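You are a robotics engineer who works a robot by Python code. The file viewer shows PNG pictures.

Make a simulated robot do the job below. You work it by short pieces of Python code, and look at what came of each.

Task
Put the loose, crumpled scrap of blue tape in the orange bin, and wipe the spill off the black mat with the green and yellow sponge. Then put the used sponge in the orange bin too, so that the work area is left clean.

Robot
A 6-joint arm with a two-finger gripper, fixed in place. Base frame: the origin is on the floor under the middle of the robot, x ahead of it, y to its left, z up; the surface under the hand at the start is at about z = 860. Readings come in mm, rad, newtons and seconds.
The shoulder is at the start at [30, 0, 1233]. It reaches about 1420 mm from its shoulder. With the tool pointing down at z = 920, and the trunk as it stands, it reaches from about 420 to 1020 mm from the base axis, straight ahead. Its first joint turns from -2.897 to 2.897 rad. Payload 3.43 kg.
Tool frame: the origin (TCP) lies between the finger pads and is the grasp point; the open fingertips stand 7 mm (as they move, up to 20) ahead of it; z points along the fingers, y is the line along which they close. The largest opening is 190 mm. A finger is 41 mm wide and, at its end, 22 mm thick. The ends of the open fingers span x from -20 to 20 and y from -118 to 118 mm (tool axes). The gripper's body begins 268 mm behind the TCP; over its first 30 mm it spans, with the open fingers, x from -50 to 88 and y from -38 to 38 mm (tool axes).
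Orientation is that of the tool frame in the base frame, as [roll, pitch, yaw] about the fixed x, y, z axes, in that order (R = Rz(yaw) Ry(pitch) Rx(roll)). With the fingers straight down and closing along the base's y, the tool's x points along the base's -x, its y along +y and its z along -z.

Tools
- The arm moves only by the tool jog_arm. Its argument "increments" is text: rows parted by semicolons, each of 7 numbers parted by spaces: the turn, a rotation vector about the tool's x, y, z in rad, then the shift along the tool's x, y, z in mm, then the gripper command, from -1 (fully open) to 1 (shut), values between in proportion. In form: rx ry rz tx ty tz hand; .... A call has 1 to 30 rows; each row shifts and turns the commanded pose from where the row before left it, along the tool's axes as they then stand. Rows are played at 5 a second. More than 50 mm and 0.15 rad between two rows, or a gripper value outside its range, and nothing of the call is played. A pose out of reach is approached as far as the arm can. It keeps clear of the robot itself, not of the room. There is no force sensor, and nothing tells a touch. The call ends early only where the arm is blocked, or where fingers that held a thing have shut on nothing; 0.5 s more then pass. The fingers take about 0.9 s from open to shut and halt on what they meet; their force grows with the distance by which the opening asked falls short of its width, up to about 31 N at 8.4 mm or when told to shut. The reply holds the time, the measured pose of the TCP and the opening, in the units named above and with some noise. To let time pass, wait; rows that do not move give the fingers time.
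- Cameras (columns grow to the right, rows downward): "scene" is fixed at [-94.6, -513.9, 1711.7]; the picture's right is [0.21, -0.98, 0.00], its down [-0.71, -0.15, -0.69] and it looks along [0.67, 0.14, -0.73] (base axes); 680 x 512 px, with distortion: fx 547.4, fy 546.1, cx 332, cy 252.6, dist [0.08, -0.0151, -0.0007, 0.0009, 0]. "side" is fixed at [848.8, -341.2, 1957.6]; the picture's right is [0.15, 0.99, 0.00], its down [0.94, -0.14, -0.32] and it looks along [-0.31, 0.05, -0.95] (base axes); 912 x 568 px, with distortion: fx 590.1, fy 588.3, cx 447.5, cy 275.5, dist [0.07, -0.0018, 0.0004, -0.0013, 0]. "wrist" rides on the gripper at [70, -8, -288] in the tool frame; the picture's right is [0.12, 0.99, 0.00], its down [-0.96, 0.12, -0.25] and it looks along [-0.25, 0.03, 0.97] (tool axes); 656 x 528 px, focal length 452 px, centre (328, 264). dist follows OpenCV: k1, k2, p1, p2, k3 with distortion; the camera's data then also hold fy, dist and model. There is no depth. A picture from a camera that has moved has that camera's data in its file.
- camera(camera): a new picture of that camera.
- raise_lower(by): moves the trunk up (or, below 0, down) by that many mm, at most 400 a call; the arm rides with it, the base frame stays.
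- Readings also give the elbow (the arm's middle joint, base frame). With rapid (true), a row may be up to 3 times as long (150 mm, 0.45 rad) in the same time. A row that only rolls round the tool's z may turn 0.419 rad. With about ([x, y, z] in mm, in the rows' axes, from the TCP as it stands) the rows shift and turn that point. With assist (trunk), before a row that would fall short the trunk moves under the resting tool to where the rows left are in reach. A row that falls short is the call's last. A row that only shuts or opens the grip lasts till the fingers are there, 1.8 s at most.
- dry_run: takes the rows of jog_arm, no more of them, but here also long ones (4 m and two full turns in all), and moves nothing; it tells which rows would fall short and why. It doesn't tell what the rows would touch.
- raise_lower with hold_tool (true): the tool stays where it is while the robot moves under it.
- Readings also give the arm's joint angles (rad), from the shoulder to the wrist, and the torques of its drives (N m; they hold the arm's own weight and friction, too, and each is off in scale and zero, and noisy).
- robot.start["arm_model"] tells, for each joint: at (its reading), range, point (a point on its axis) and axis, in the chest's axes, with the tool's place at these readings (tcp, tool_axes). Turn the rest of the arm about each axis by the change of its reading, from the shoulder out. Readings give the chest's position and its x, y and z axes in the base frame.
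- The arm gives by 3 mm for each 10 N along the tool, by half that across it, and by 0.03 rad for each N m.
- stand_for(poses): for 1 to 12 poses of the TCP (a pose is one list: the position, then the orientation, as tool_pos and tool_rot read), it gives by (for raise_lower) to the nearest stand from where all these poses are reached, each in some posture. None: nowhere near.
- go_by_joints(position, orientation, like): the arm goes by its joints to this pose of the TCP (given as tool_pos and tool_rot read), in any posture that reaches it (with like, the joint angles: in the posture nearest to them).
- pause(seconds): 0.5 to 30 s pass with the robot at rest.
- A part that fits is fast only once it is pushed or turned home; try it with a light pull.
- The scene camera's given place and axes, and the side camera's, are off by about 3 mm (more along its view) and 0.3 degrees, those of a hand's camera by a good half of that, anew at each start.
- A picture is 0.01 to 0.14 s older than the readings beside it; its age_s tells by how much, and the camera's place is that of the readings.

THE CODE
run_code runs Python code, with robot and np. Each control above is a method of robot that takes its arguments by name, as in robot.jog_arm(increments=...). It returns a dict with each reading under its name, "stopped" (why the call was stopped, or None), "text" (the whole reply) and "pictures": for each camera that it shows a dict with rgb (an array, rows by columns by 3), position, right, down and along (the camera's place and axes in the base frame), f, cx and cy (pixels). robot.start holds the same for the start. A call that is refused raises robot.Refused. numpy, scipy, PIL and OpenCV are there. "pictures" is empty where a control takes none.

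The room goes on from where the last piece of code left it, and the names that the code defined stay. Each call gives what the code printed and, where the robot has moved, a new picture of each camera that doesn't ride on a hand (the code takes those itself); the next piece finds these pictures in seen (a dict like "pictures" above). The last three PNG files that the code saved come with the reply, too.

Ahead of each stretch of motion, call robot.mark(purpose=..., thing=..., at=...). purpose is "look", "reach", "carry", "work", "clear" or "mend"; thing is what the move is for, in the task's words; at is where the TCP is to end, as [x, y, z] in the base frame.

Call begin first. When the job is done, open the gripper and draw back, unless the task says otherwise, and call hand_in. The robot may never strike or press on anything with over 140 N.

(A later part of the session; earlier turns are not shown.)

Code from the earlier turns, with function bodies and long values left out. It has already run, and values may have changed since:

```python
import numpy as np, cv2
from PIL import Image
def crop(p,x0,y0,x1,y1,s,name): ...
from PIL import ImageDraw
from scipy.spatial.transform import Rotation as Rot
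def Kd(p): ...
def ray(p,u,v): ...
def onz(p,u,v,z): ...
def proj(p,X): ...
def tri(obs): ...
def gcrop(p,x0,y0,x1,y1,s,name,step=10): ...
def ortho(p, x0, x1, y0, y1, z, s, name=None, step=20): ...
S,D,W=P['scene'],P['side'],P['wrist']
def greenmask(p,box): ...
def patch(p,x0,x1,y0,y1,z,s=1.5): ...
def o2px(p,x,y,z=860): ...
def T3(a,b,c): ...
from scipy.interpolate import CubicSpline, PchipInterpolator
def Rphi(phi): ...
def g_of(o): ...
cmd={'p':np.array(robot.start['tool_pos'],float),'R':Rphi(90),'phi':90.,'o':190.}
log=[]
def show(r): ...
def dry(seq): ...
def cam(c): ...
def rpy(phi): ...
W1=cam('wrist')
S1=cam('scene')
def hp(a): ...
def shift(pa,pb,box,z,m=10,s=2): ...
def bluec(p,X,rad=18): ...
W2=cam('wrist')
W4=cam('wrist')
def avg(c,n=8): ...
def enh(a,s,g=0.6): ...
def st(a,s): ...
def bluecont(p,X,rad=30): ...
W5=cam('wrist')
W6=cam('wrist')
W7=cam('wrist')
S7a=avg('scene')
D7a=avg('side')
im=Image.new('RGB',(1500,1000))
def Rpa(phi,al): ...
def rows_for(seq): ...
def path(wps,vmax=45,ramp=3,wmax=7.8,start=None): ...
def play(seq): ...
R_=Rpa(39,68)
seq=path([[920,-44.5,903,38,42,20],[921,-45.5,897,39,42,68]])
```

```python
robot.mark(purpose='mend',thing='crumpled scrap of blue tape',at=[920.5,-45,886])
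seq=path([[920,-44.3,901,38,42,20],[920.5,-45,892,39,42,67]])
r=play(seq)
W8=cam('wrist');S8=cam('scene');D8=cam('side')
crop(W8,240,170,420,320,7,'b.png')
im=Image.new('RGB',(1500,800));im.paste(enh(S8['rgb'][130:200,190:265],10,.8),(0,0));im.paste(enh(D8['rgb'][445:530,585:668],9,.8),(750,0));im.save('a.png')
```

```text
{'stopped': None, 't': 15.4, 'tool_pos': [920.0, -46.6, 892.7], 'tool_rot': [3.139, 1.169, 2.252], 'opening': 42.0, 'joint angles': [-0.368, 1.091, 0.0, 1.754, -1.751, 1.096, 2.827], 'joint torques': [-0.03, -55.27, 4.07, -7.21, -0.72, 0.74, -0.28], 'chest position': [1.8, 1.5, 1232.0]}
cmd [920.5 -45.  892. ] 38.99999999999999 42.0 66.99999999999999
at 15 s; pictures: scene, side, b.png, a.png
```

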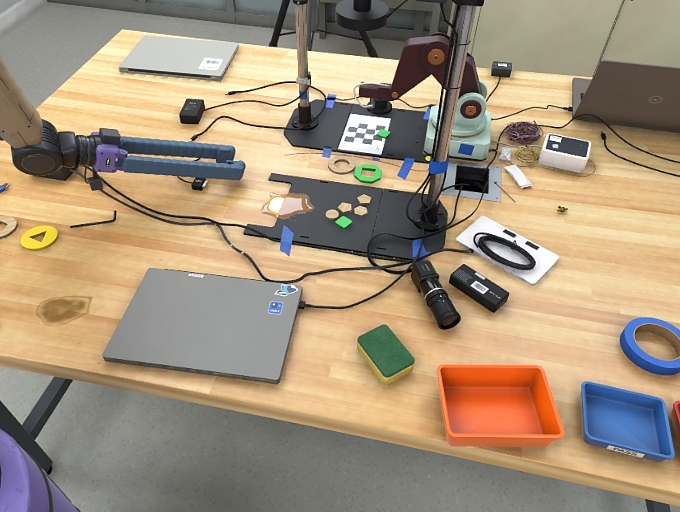

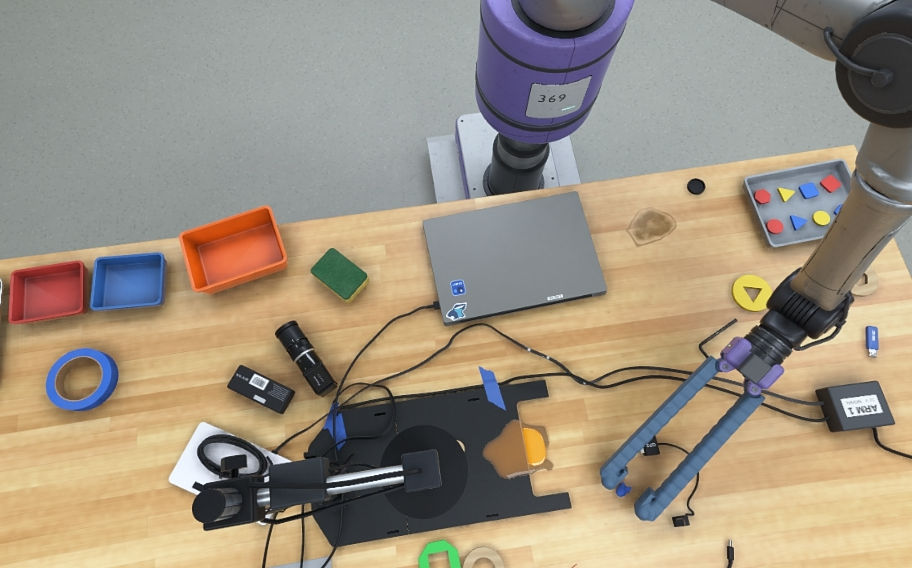

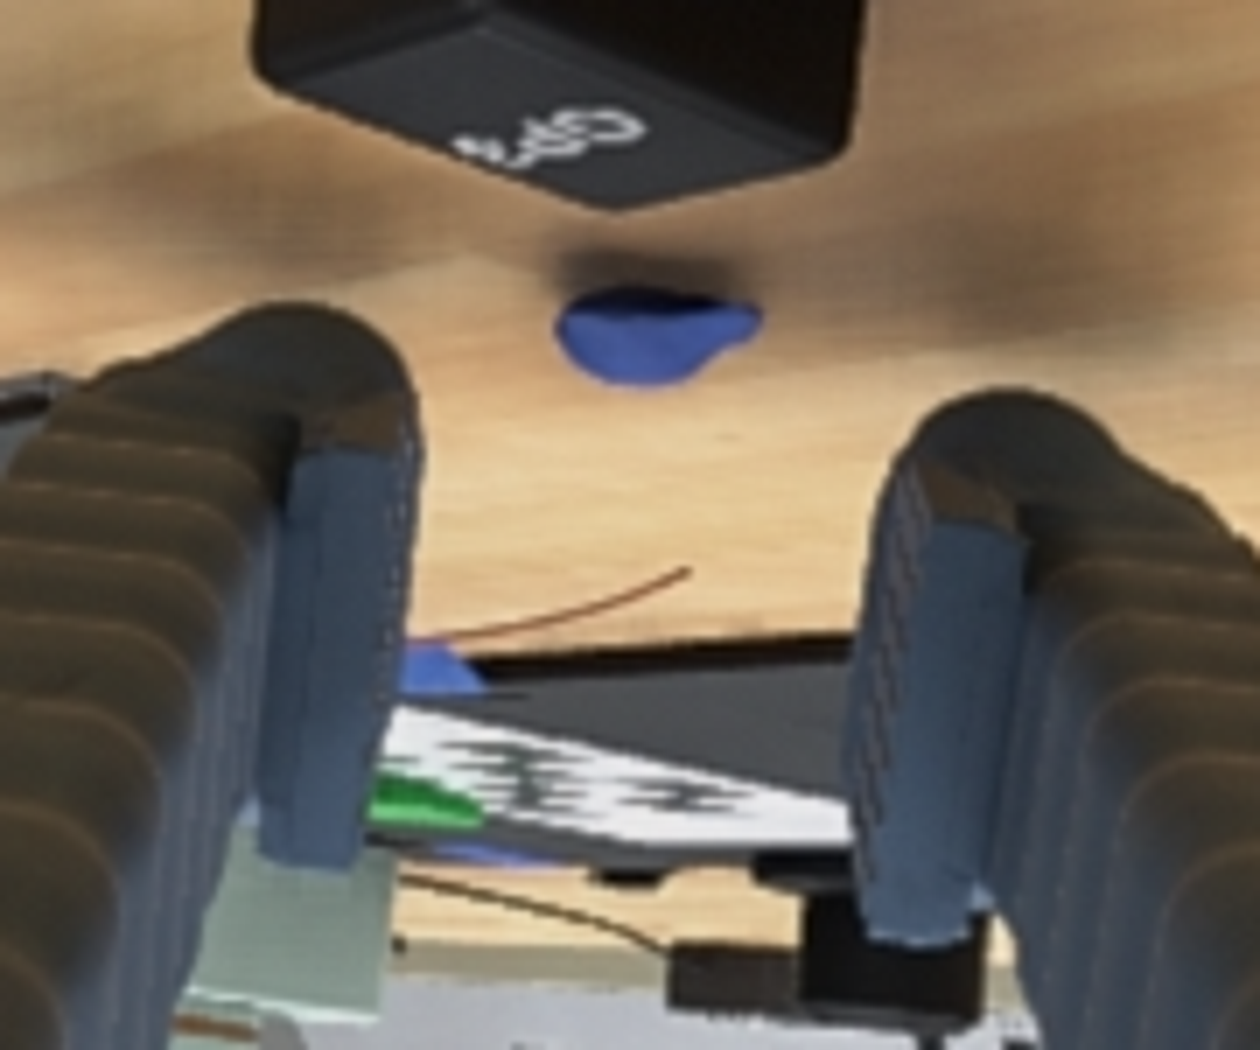

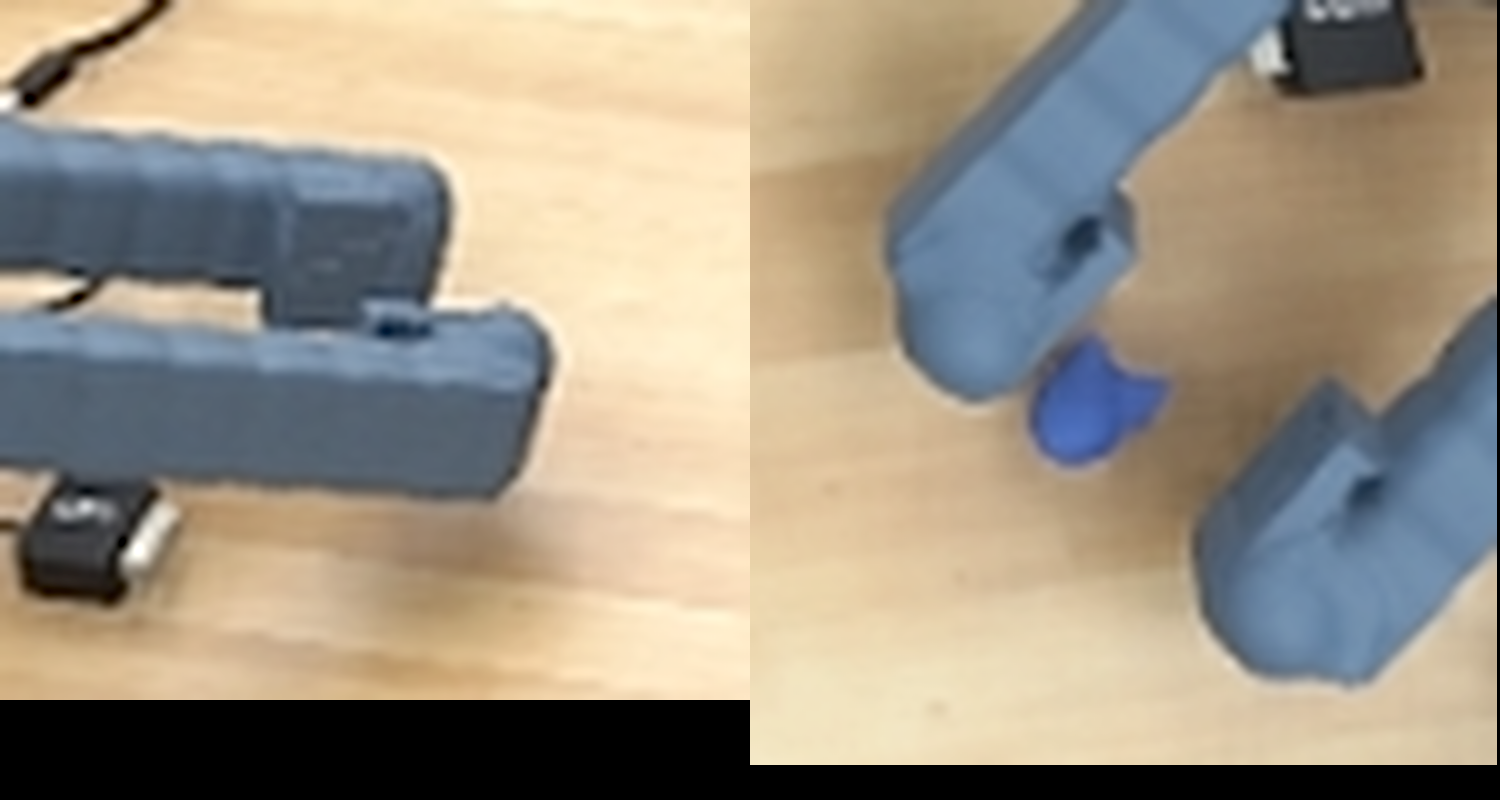

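```python
r=play([[920.5,-45,888,39,37,67],[920.5,-45,883.5,39,32,67],[920.5,-45,881,39,32,67]])
W9=cam('wrist');S9=cam('scene');D9=cam('side')
crop(W9,240,170,420,320,7,'b.png')
im=Image.new('RGB',(1500,800));im.paste(enh(S9['rgb'][130:200,190:265],10,.8),(0,0));im.paste(enh(D9['rgb'][445:530,585:668],9,.8),(750,0));im.save('a.png')
```

```text
{'stopped': None, 't': 16.2, 'tool_pos': [919.8, -45.9, 886.7], 'tool_rot': [3.141, 1.175, 2.251], 'opening': 32.2, 'joint angles': [-0.37, 1.107, 0.0, 1.747, -1.754, 1.103, 2.834], 'joint torques': [-0.38, -49.12, 3.43, -6.28, -0.26, -2.52, -0.13], 'chest position': [0.8, 0.3, 1230.9]}
cmd [920.5 -45.  881. ] 39.0 32.0 67.0
at 16 s; pictures: scene, side, b.png, a.png
```

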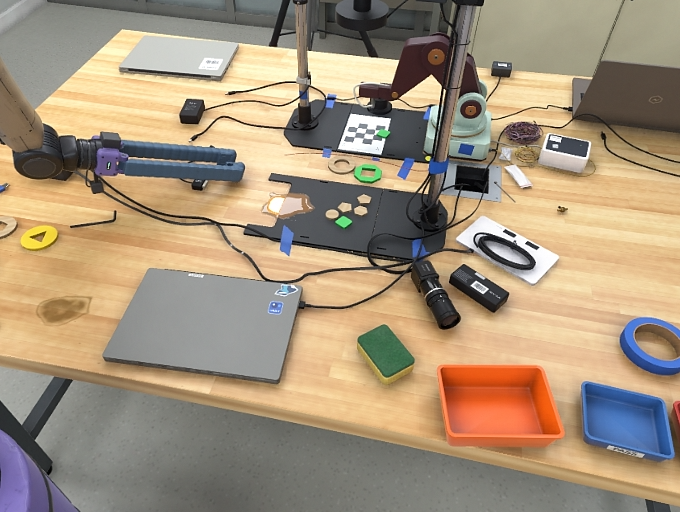

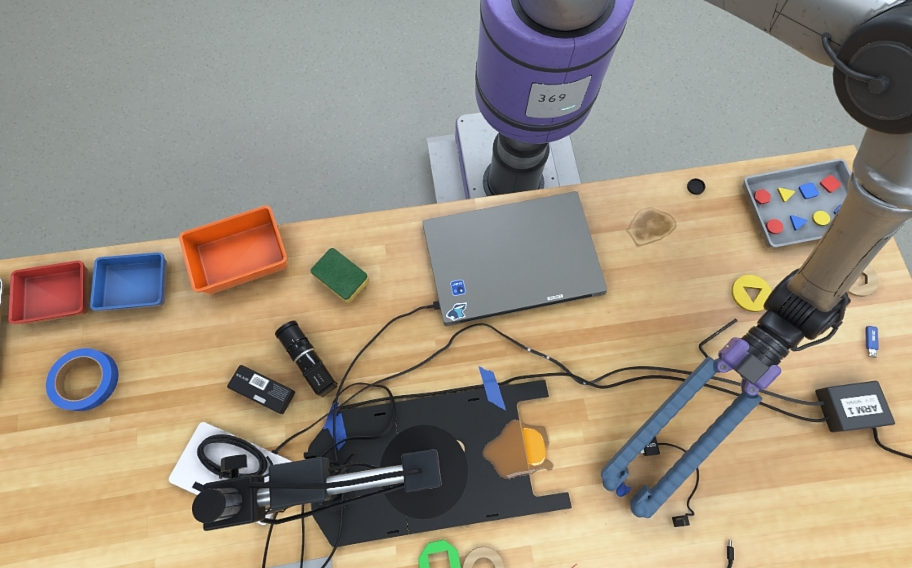

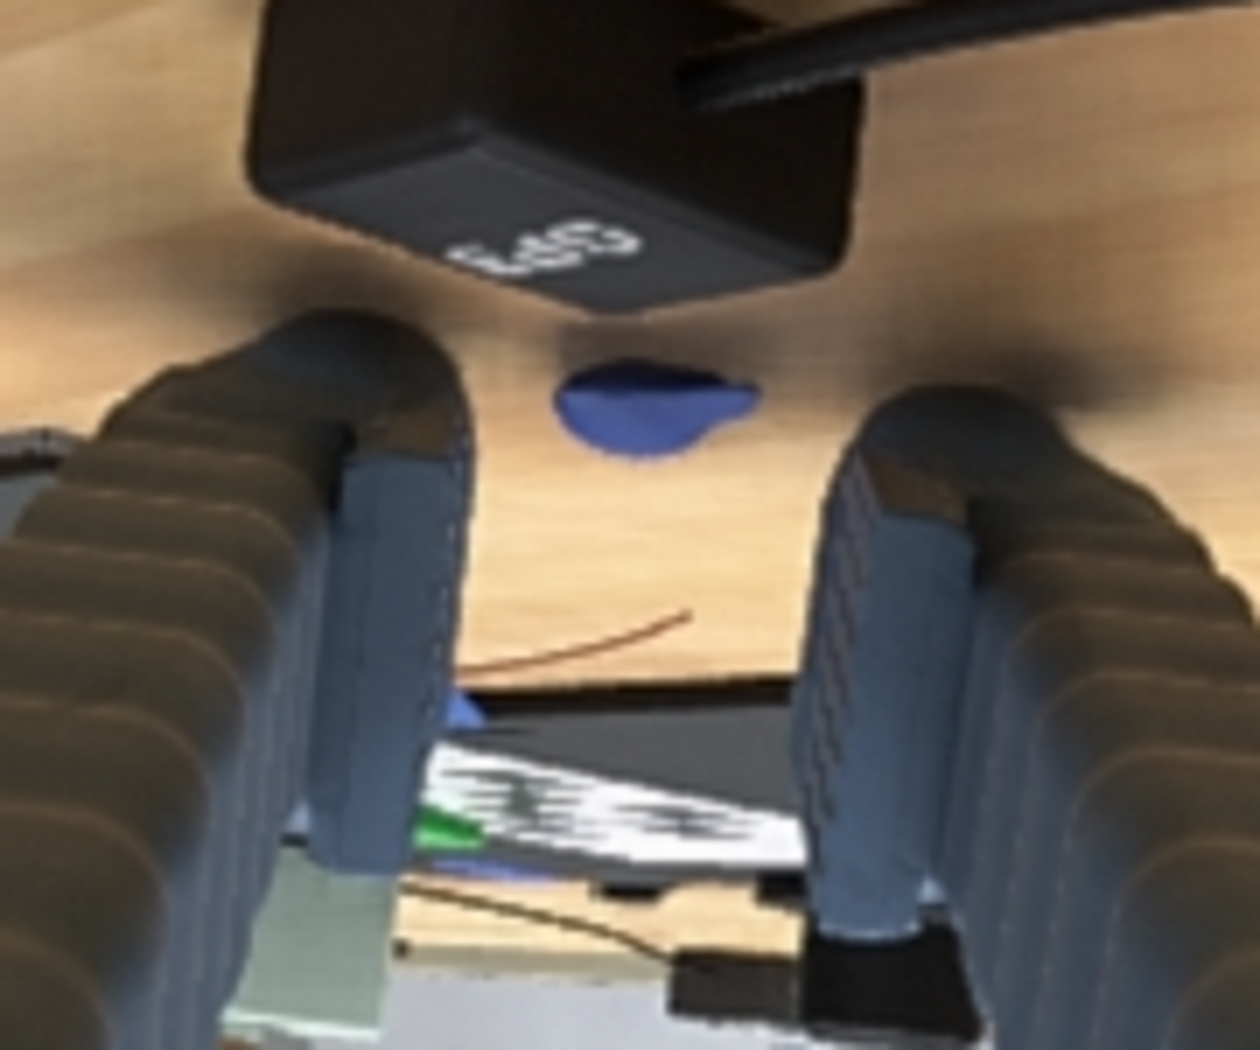

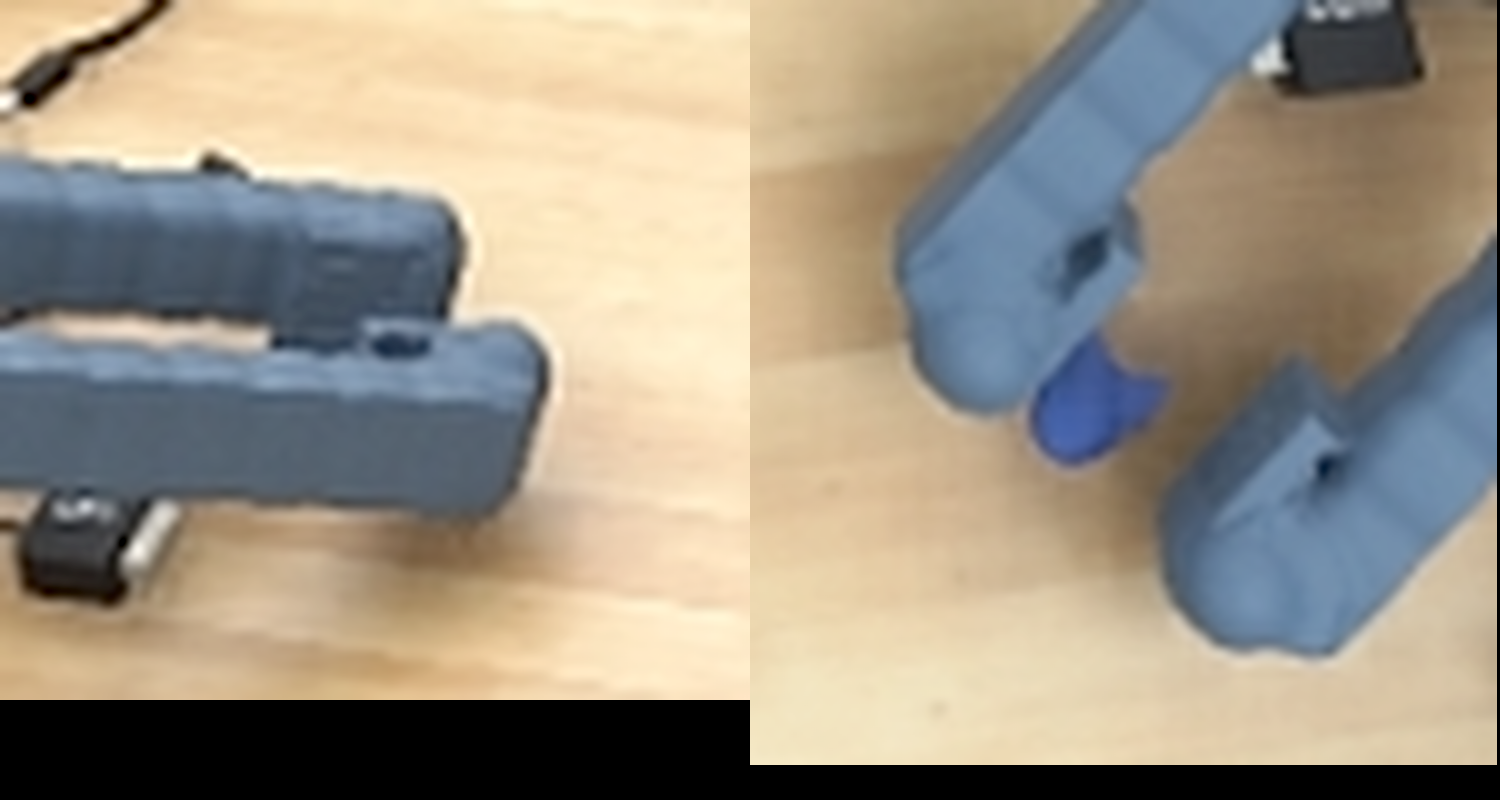

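```python
r=play([[920.5,-45,882.5,39,25,67],[920.5,-45,883,39,19,67],[920.5,-45,883,39,14.5,67]])
W10=cam('wrist');S10=cam('scene');D10=cam('side')
crop(W10,240,170,420,320,7,'b.png')
im=Image.new('RGB',(1500,800));im.paste(enh(S10['rgb'][130:200,190:265],10,.8),(0,0));im.paste(enh(D10['rgb'][445:530,585:668],9,.8),(750,0));im.save('a.png')
```

```text
{'stopped': None, 't': 17.5, 'tool_pos': [920.2, -46.5, 888.6], 'tool_rot': [-3.127, 1.173, 2.269], 'opening': 20.8, 'joint angles': [-0.368, 1.103, 0.0, 1.749, -1.754, 1.101, 2.826], 'joint torques': [-1.67, -47.91, 3.51, -4.81, -0.05, -3.33, -0.18], 'chest position': [0.9, 0.2, 1230.8]}
cmd [920.5 -45.  883. ] 39.0 14.5 67.0
at 18 s; pictures: scene, side, b.png, a.png
```

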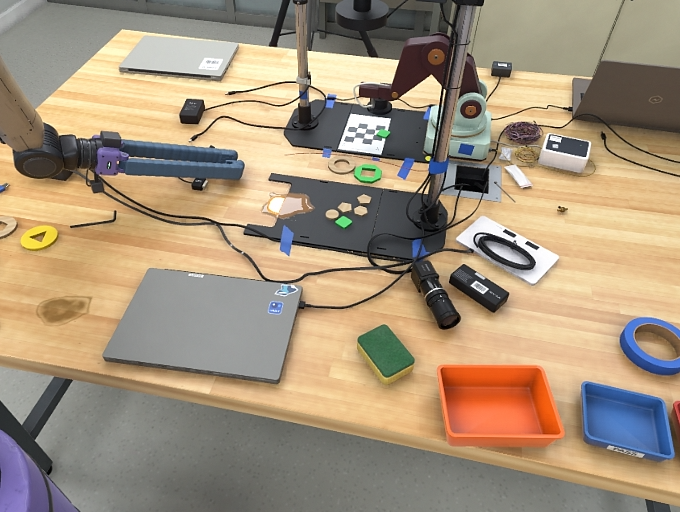

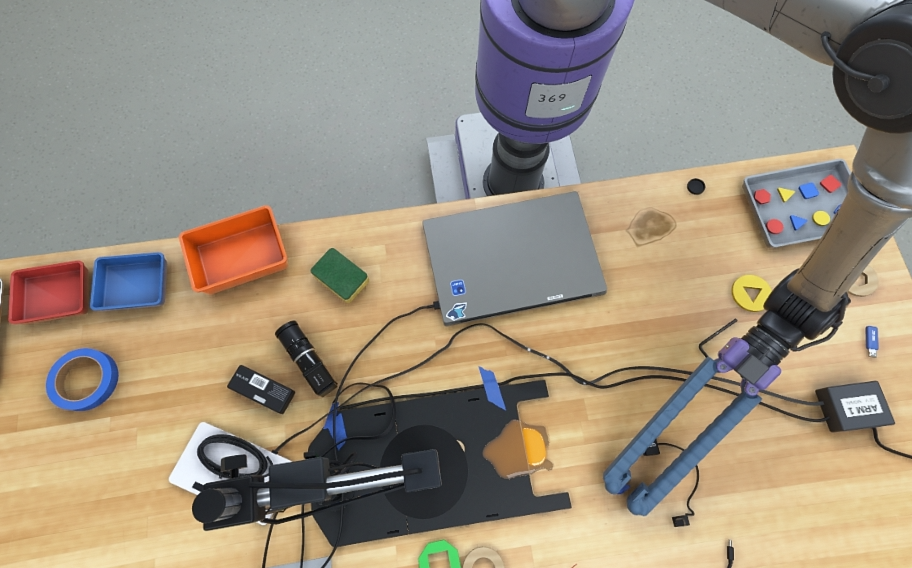

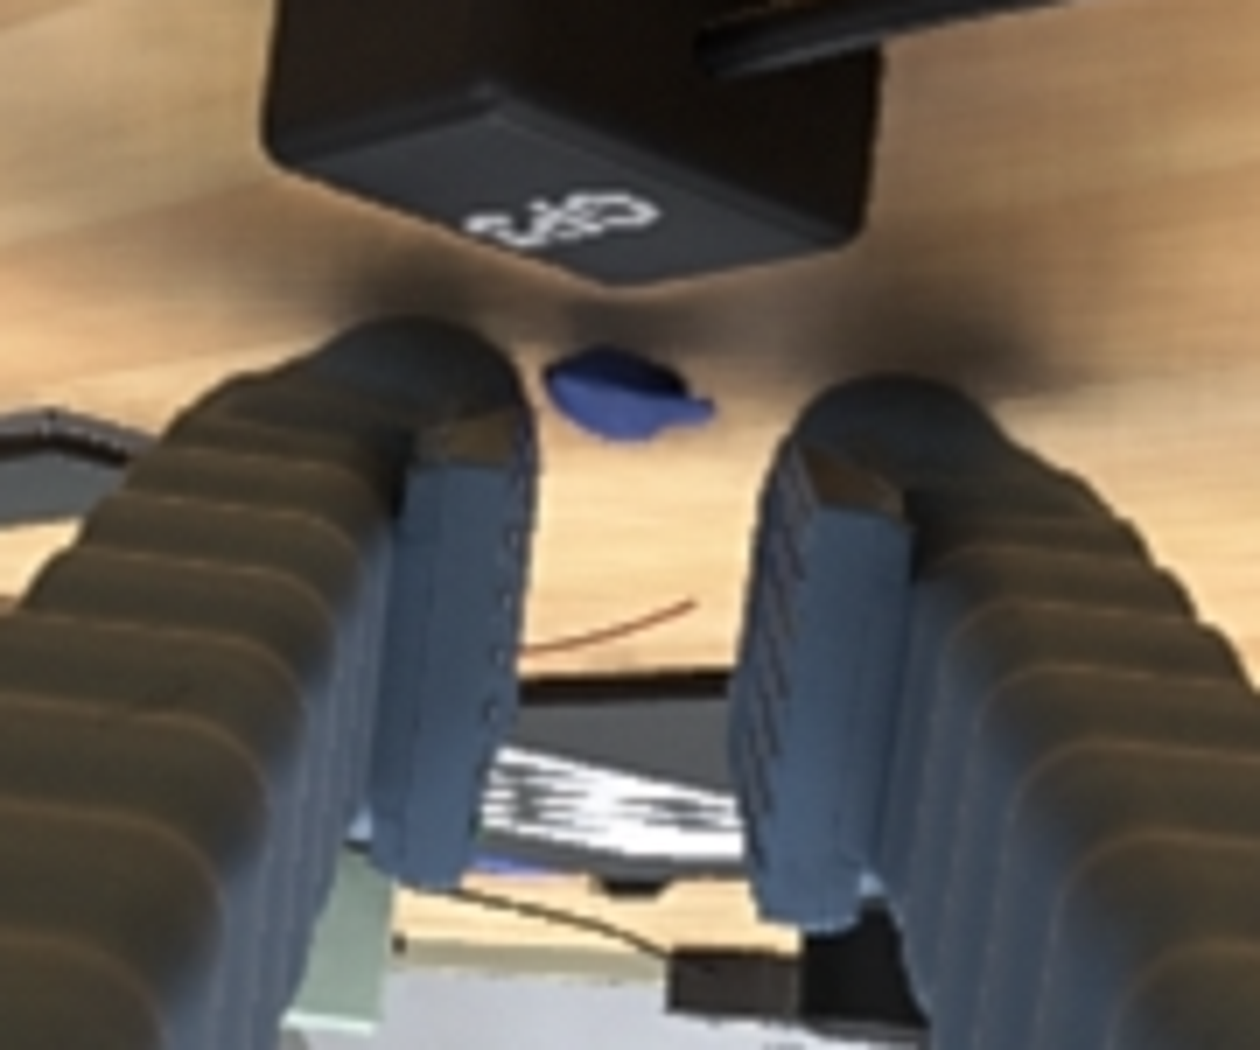

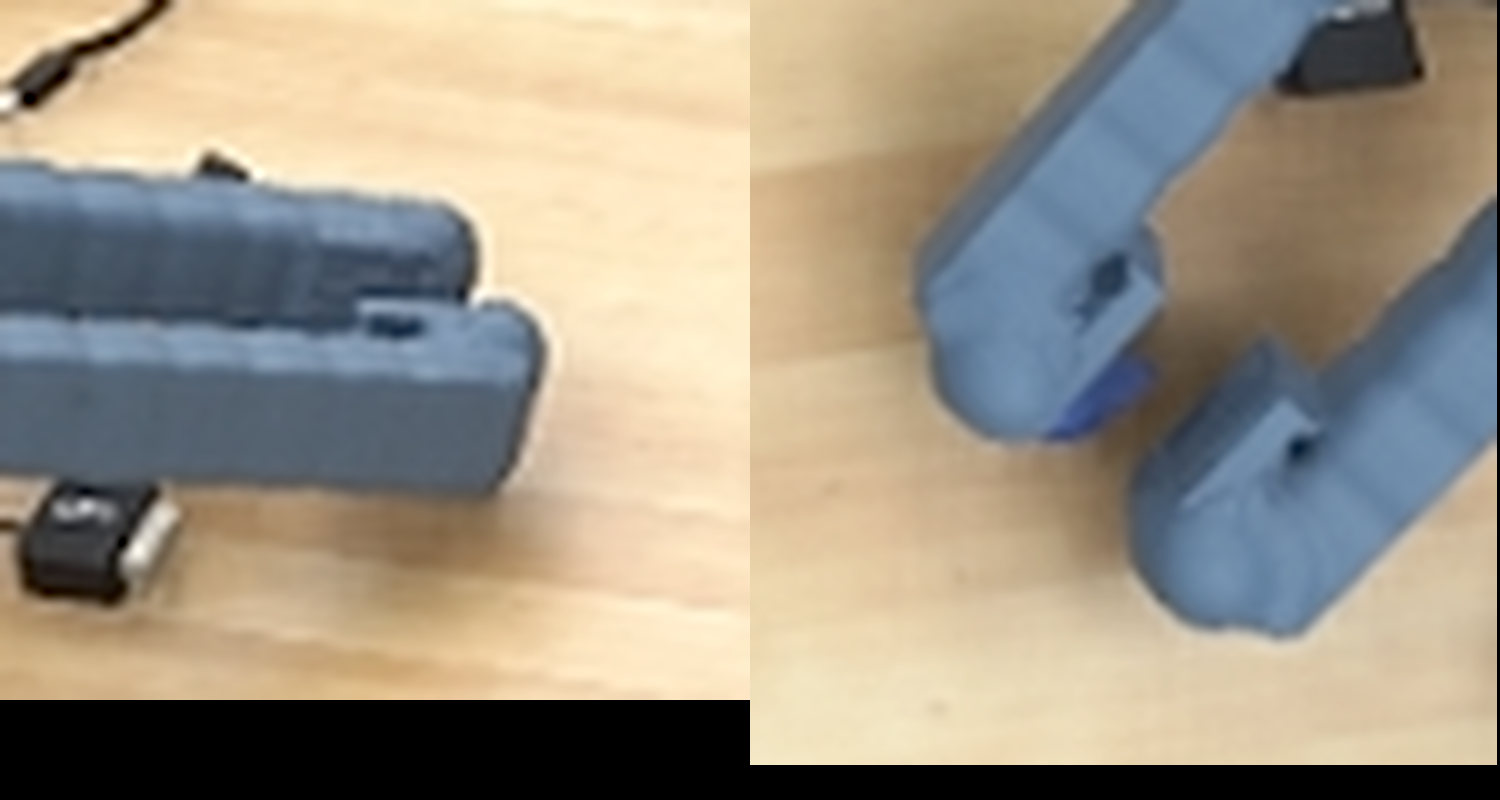

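```python
robot.mark(purpose='carry',thing='crumpled scrap of blue tape',at=[387,-690,895])
r=play([[920.5,-45,888,39,14.5,67],[920,-45,897,39,14.5,67],[918,-45,910,39,14.5,66],[916,-45,918,39,14.5,65]])
W11=cam('wrist');S11=cam('scene');D11=cam('side')
crop(W11,240,130,420,320,6,'b.png')
im=Image.new('RGB',(1500,800));im.paste(enh(S11['rgb'][130:200,190:265],10,.8),(0,0));im.paste(enh(D11['rgb'][445:530,585:668],9,.8),(750,0));im.save('a.png')
```

```text
{'stopped': 'stopped in row 3: the held thing left the tool; the commanded pose is now the measured one', 't': 18.4, 'tool_pos': [918.0, -46.0, 908.4], 'tool_rot': [3.139, 1.16, 2.248], 'opening': 13.6, 'joint angles': [-0.368, 1.059, 0.0, 1.77, -1.737, 1.084, 2.808], 'joint torques': [0.32, -53.23, 2.76, -7.72, -0.9, 0.81, -0.11], 'chest position': [1.1, 0.2, 1230.8]}
cmd [916. -45. 918.] 39.0 14.5 65.0
t: 18.4
tool_pos: [918.0, -46.0, 908.4]
tool_rot: [3.139, 1.16, 2.248]
opening: 13.6
joint angles: [-0.368, 1.059, 0.0, 1.77, -1.737, 1.084, 2.808]
joint torques: [0.32, -53.23, 2.76, -7.72, -0.9, 0.81, -0.11]
elbow: [514.7, 184.5, 1470.2]
joints allow a turn about the tool's z of: [0.175, -5.76]
trunk travel left (down, up): [-210.0, 230.0]
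chest position: [1.1, 0.2, 1230.8]
chest axes: [[1.0, 0.0, -0.0007], [0.0, 1.0, 0.0], [0.0007, 0.0, 1.0]]
stopped in row 3: the held thing left the tool; the commanded pose is now the measured one
at 18 s; pictures: scene, side, b.png, a.png
```

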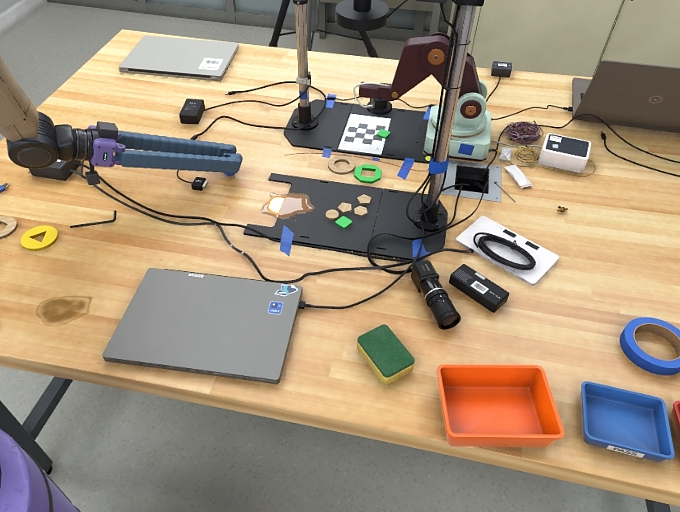

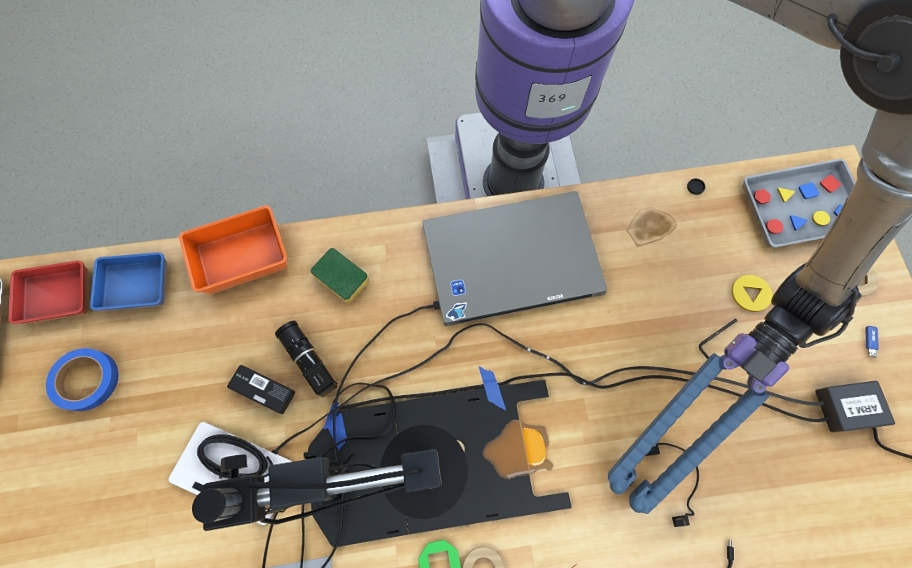

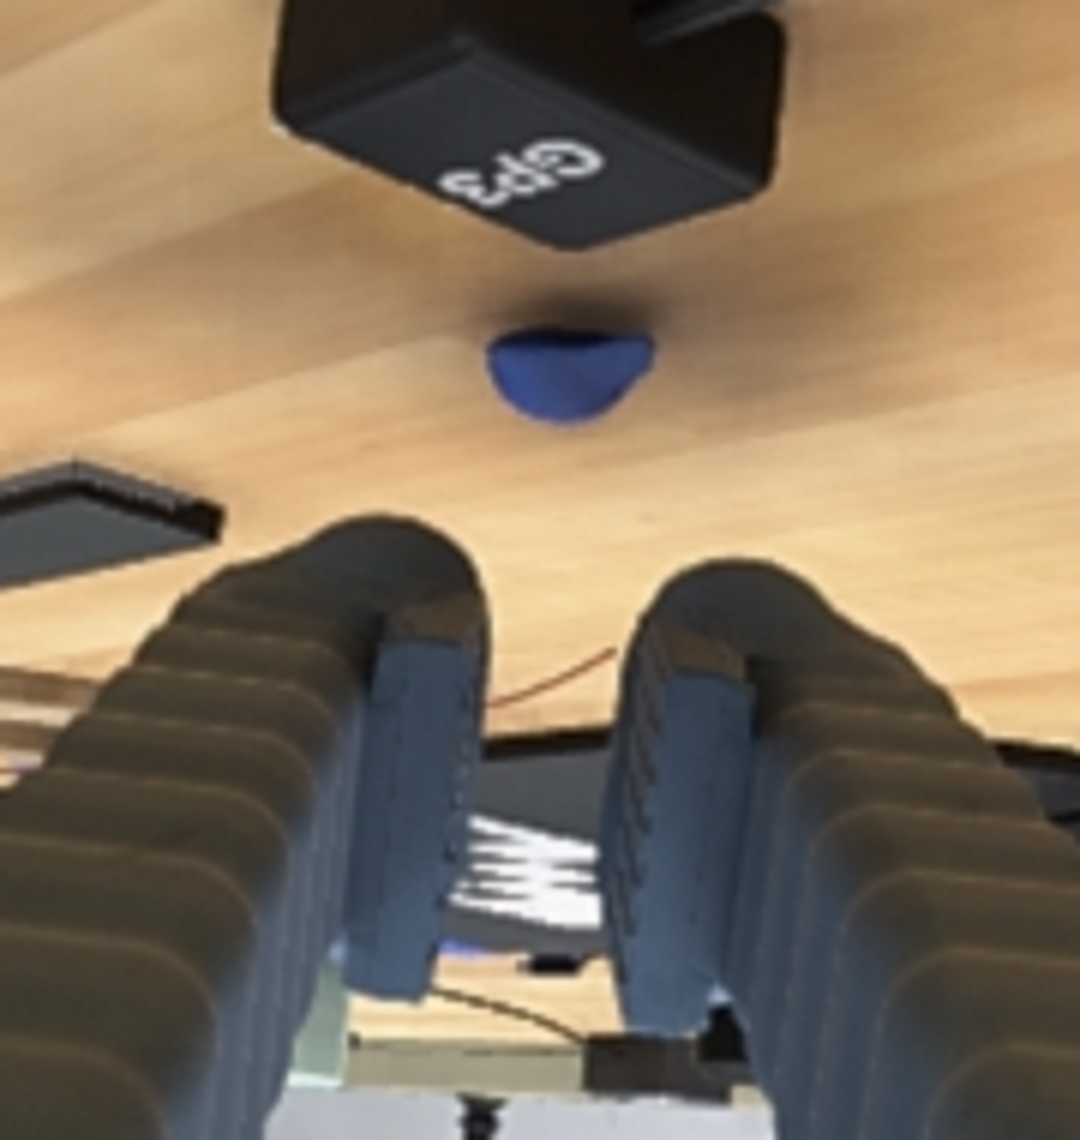

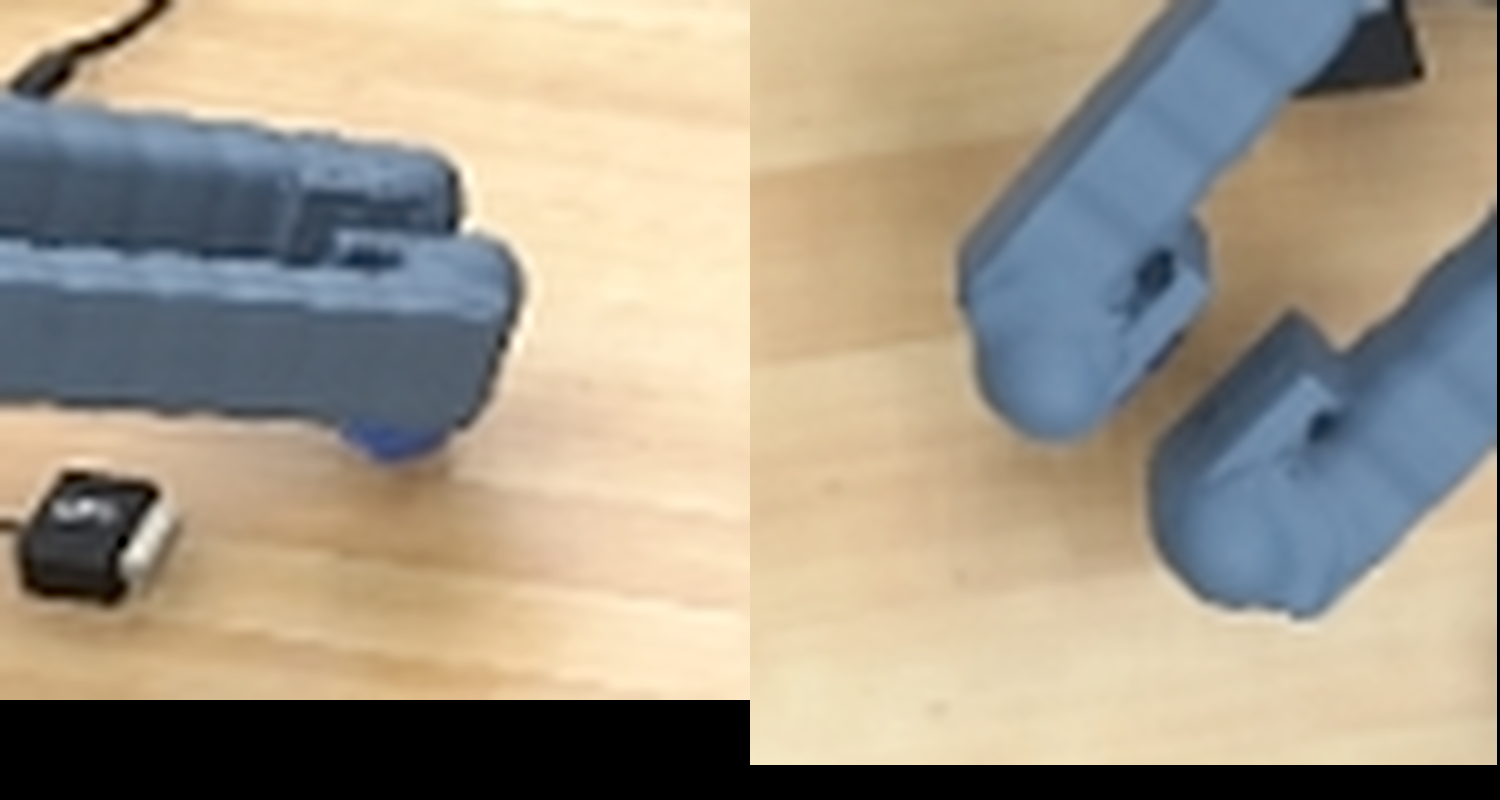

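```python
def sync(r):
    R=Rot.from_euler('xyz',r['tool_rot']).as_matrix()
    cmd.update(p=np.array(r['tool_pos'],float),R=R,phi=float(np.degrees(np.arctan2(R[1,1],R[0,1]))),al=float(np.degrees(np.arctan2(-R[2,0],-R[2,2]))))
sync(r);print(cmd)
W11a=avg('wrist');D11a=avg('side');S11a=avg('scene')
im=Image.new('RGB',(1440,1080))
for i,(p,v0) in enumerate([(W8,197),(W9,207),(W10,205),(W11a,172)]):
    im.paste(enh(p['rgb'][v0:v0+45,304:364],12,.55),((i%2)*720,(i//2)*540))
im.save('a.png')
im=Image.new('RGB',(1500,1000))
for i,p in enumerate([D,D8,D9,D10,D11a,S11a]):
    a=patch(p,892,941.99,-70,-20.01,863,10);t=Image.fromarray((255*(a/255.)**.7).astype(np.uint8));d=ImageDraw.Draw(t)
    c=bluecont(D8,[917,-45,863],12);q=np.array([onz(D8,u,v,863)[:2] for u,v in c[::2]])
    d.line([((y+70)*10,(x-892)*10) for x,y in q],fill='red')
    im.paste(t,((i%3)*500,(i//3)*500))
im.save('b.png')
crop(W10,0,0,656,528,2,'c.png')
```

```text
{'p': array([918. , -46. , 908.4]), 'R': array([[-0.25023263,  0.77783593,  0.57650229],
       [ 0.31121647,  0.62846654, -0.71286332],
       [-0.91680311,  0.00103535, -0.39933819]]), 'phi': 38.93710176168668, 'o': 14.5, 'al': 66.46317473694097}
at 18 s; pictures: a.png, b.png, c.png
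```

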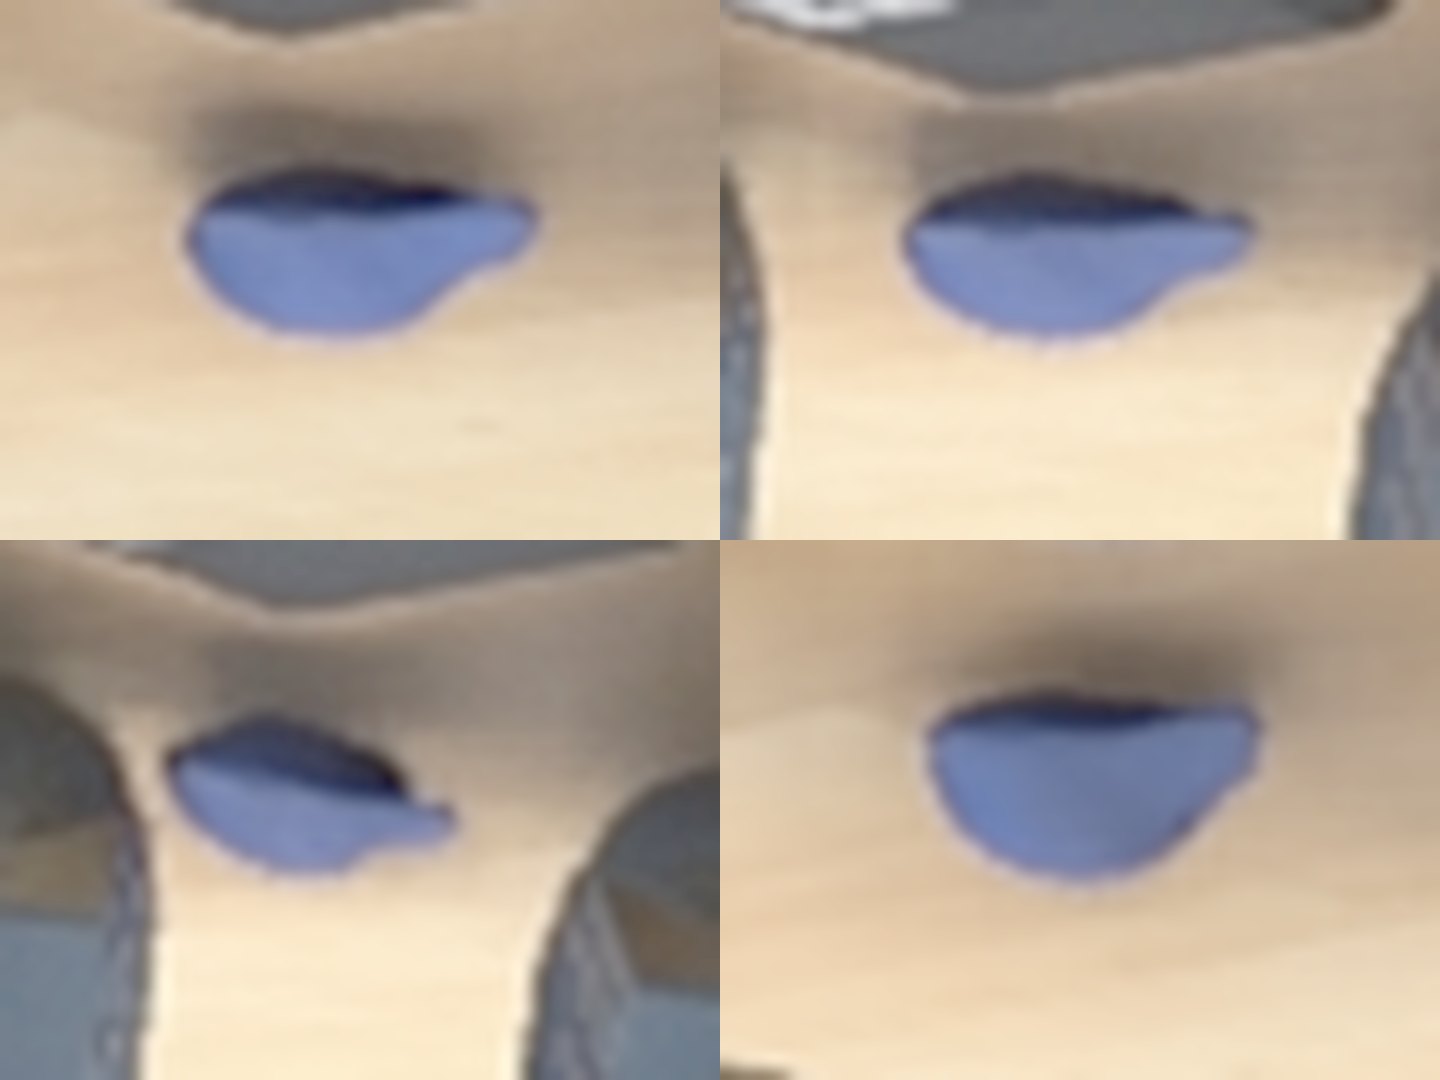

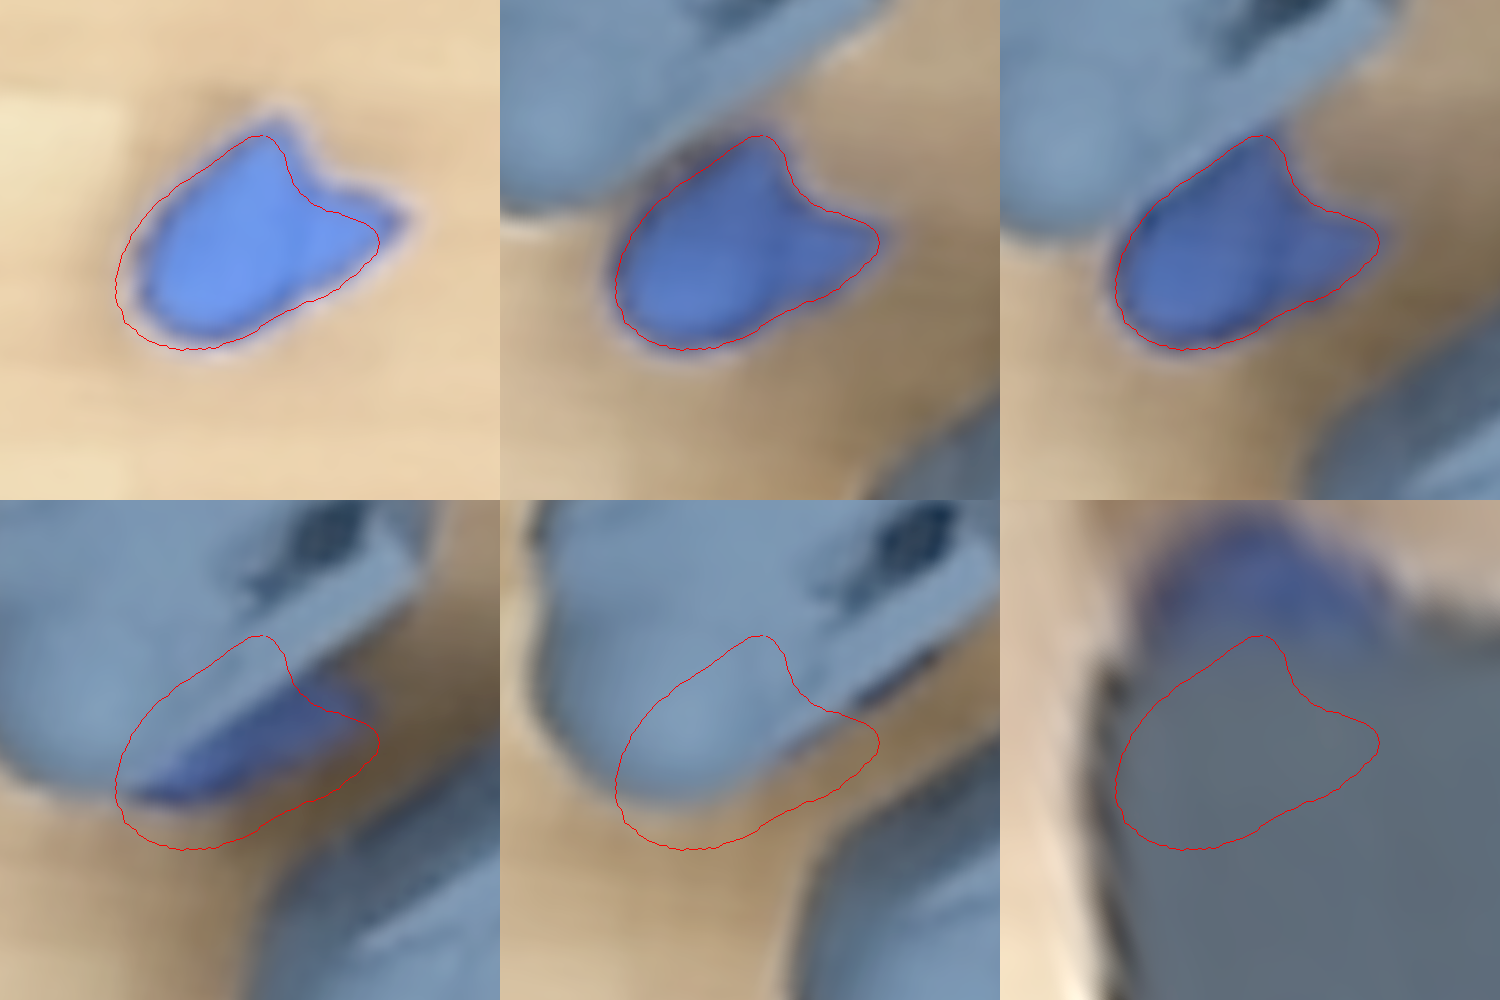

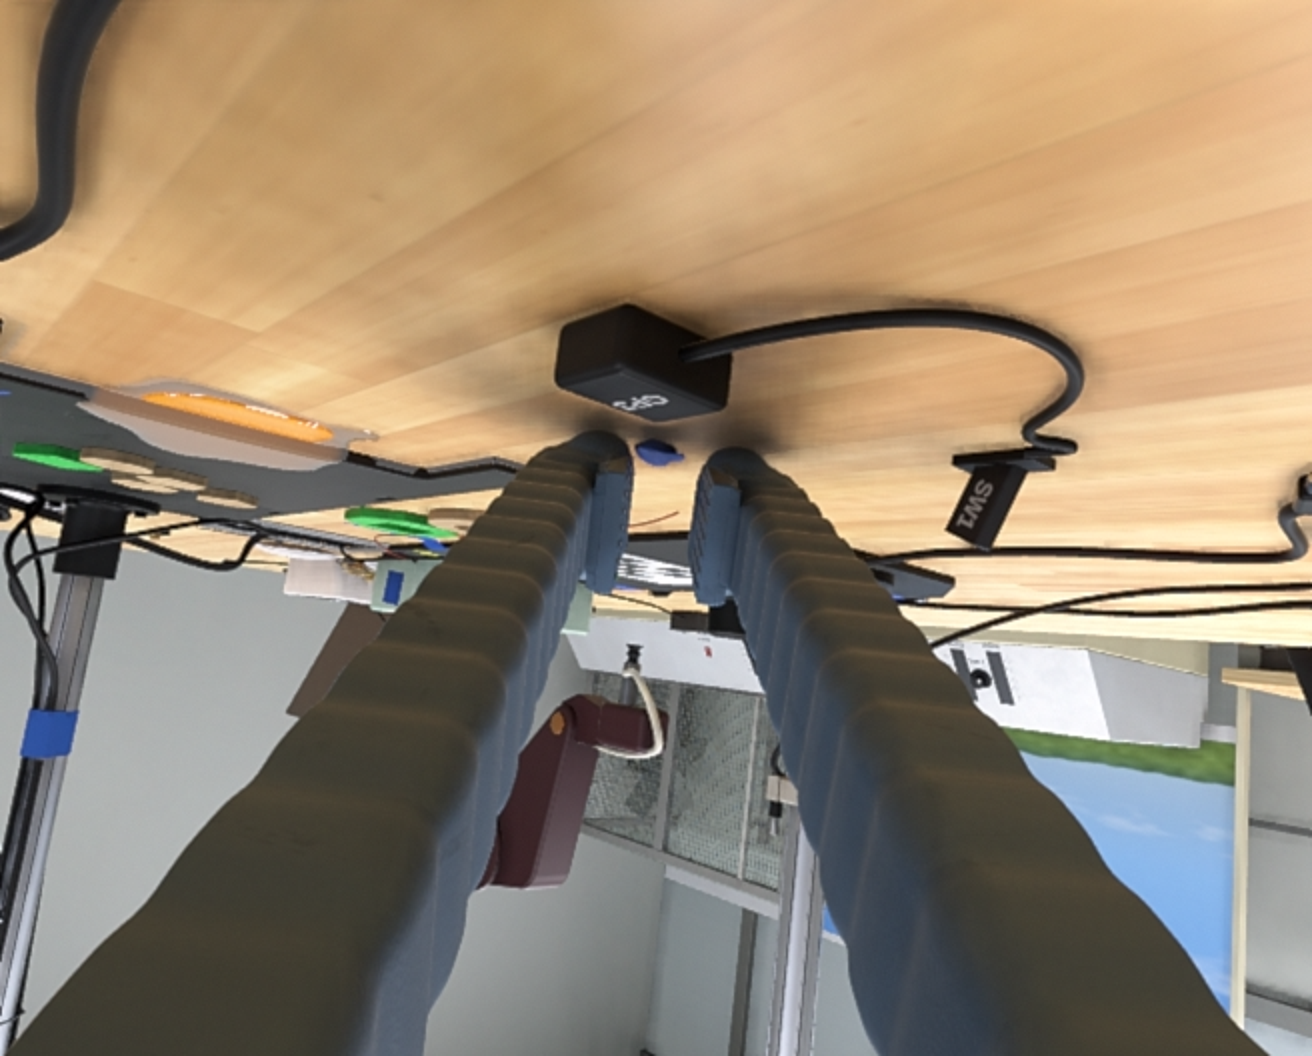

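```python
print('scrap from wrist',onz(W11a,304+1090%720/12,172+(785-540)/12,863))
robot.mark(purpose='mend',thing='crumpled scrap of blue tape',at=[919,-45,887])
r=play([[918.3,-45.6,903,39,28,67],[918.7,-45.3,895,39,40,68],[919,-45,890,39,40,68.5]])
W12=avg('wrist',4);D12=avg('side',4)
crop(W12,240,170,420,320,7,'b.png')
def overlay(p,r,box,s):
    x0,y0,x1,y1=box;t=enh(p['rgb'][y0:y1,x0:x1],s,.8);d=ImageDraw.Draw(t)
    Rm=Rot.from_euler('xyz',r['tool_rot']).as_matrix();pm=np.array(r['tool_pos']);o=r['opening']
    for x,col in((-18,'yellow'),(18,'red')):
        for sg in(-1,1):
            pts=[pm+Rm@[x,sg*(o/2+11)+11*np.cos(a),9+11*np.sin(a)] for a in np.linspace(0,2*np.pi,30)]
            d.line([tuple(q) for q in (proj(p,pts)-[x0,y0]+.5)*s],fill=col)
    d.line([tuple(q) for q in (proj(p,[pm+Rm@[18,-20,9],pm+Rm@[18,20,9]])-[x0,y0]+.5)*s],fill='red')
    return t
im=Image.new('RGB',(1500,800));im.paste(overlay(D8,log[-5],(595,455,670,530),10),(0,0));im.paste(overlay(D12,r,(595,455,670,530),10),(750,0));im.save('a.png')
print(log[-5]['tool_pos'])
```

```text
scrap from wrist [913.93182814 -41.41878714 863.        ]
{'stopped': None, 't': 19.3, 'tool_pos': [918.6, -43.7, 890.3], 'tool_rot': [3.133, 1.193, 2.241], 'opening': 39.5, 'joint angles': [-0.377, 1.11, 0.0, 1.747, -1.751, 1.124, 2.845], 'joint torques': [0.62, -55.38, 3.5, -7.48, -0.72, 1.01, -0.32], 'chest position': [1.6, 0.2, 1231.3]}
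cmd [919. -45. 890.] 39.0 40.0 68.5
[920.0, -46.6, 892.7]
at 19 s; pictures: scene, side, b.png, a.png
```

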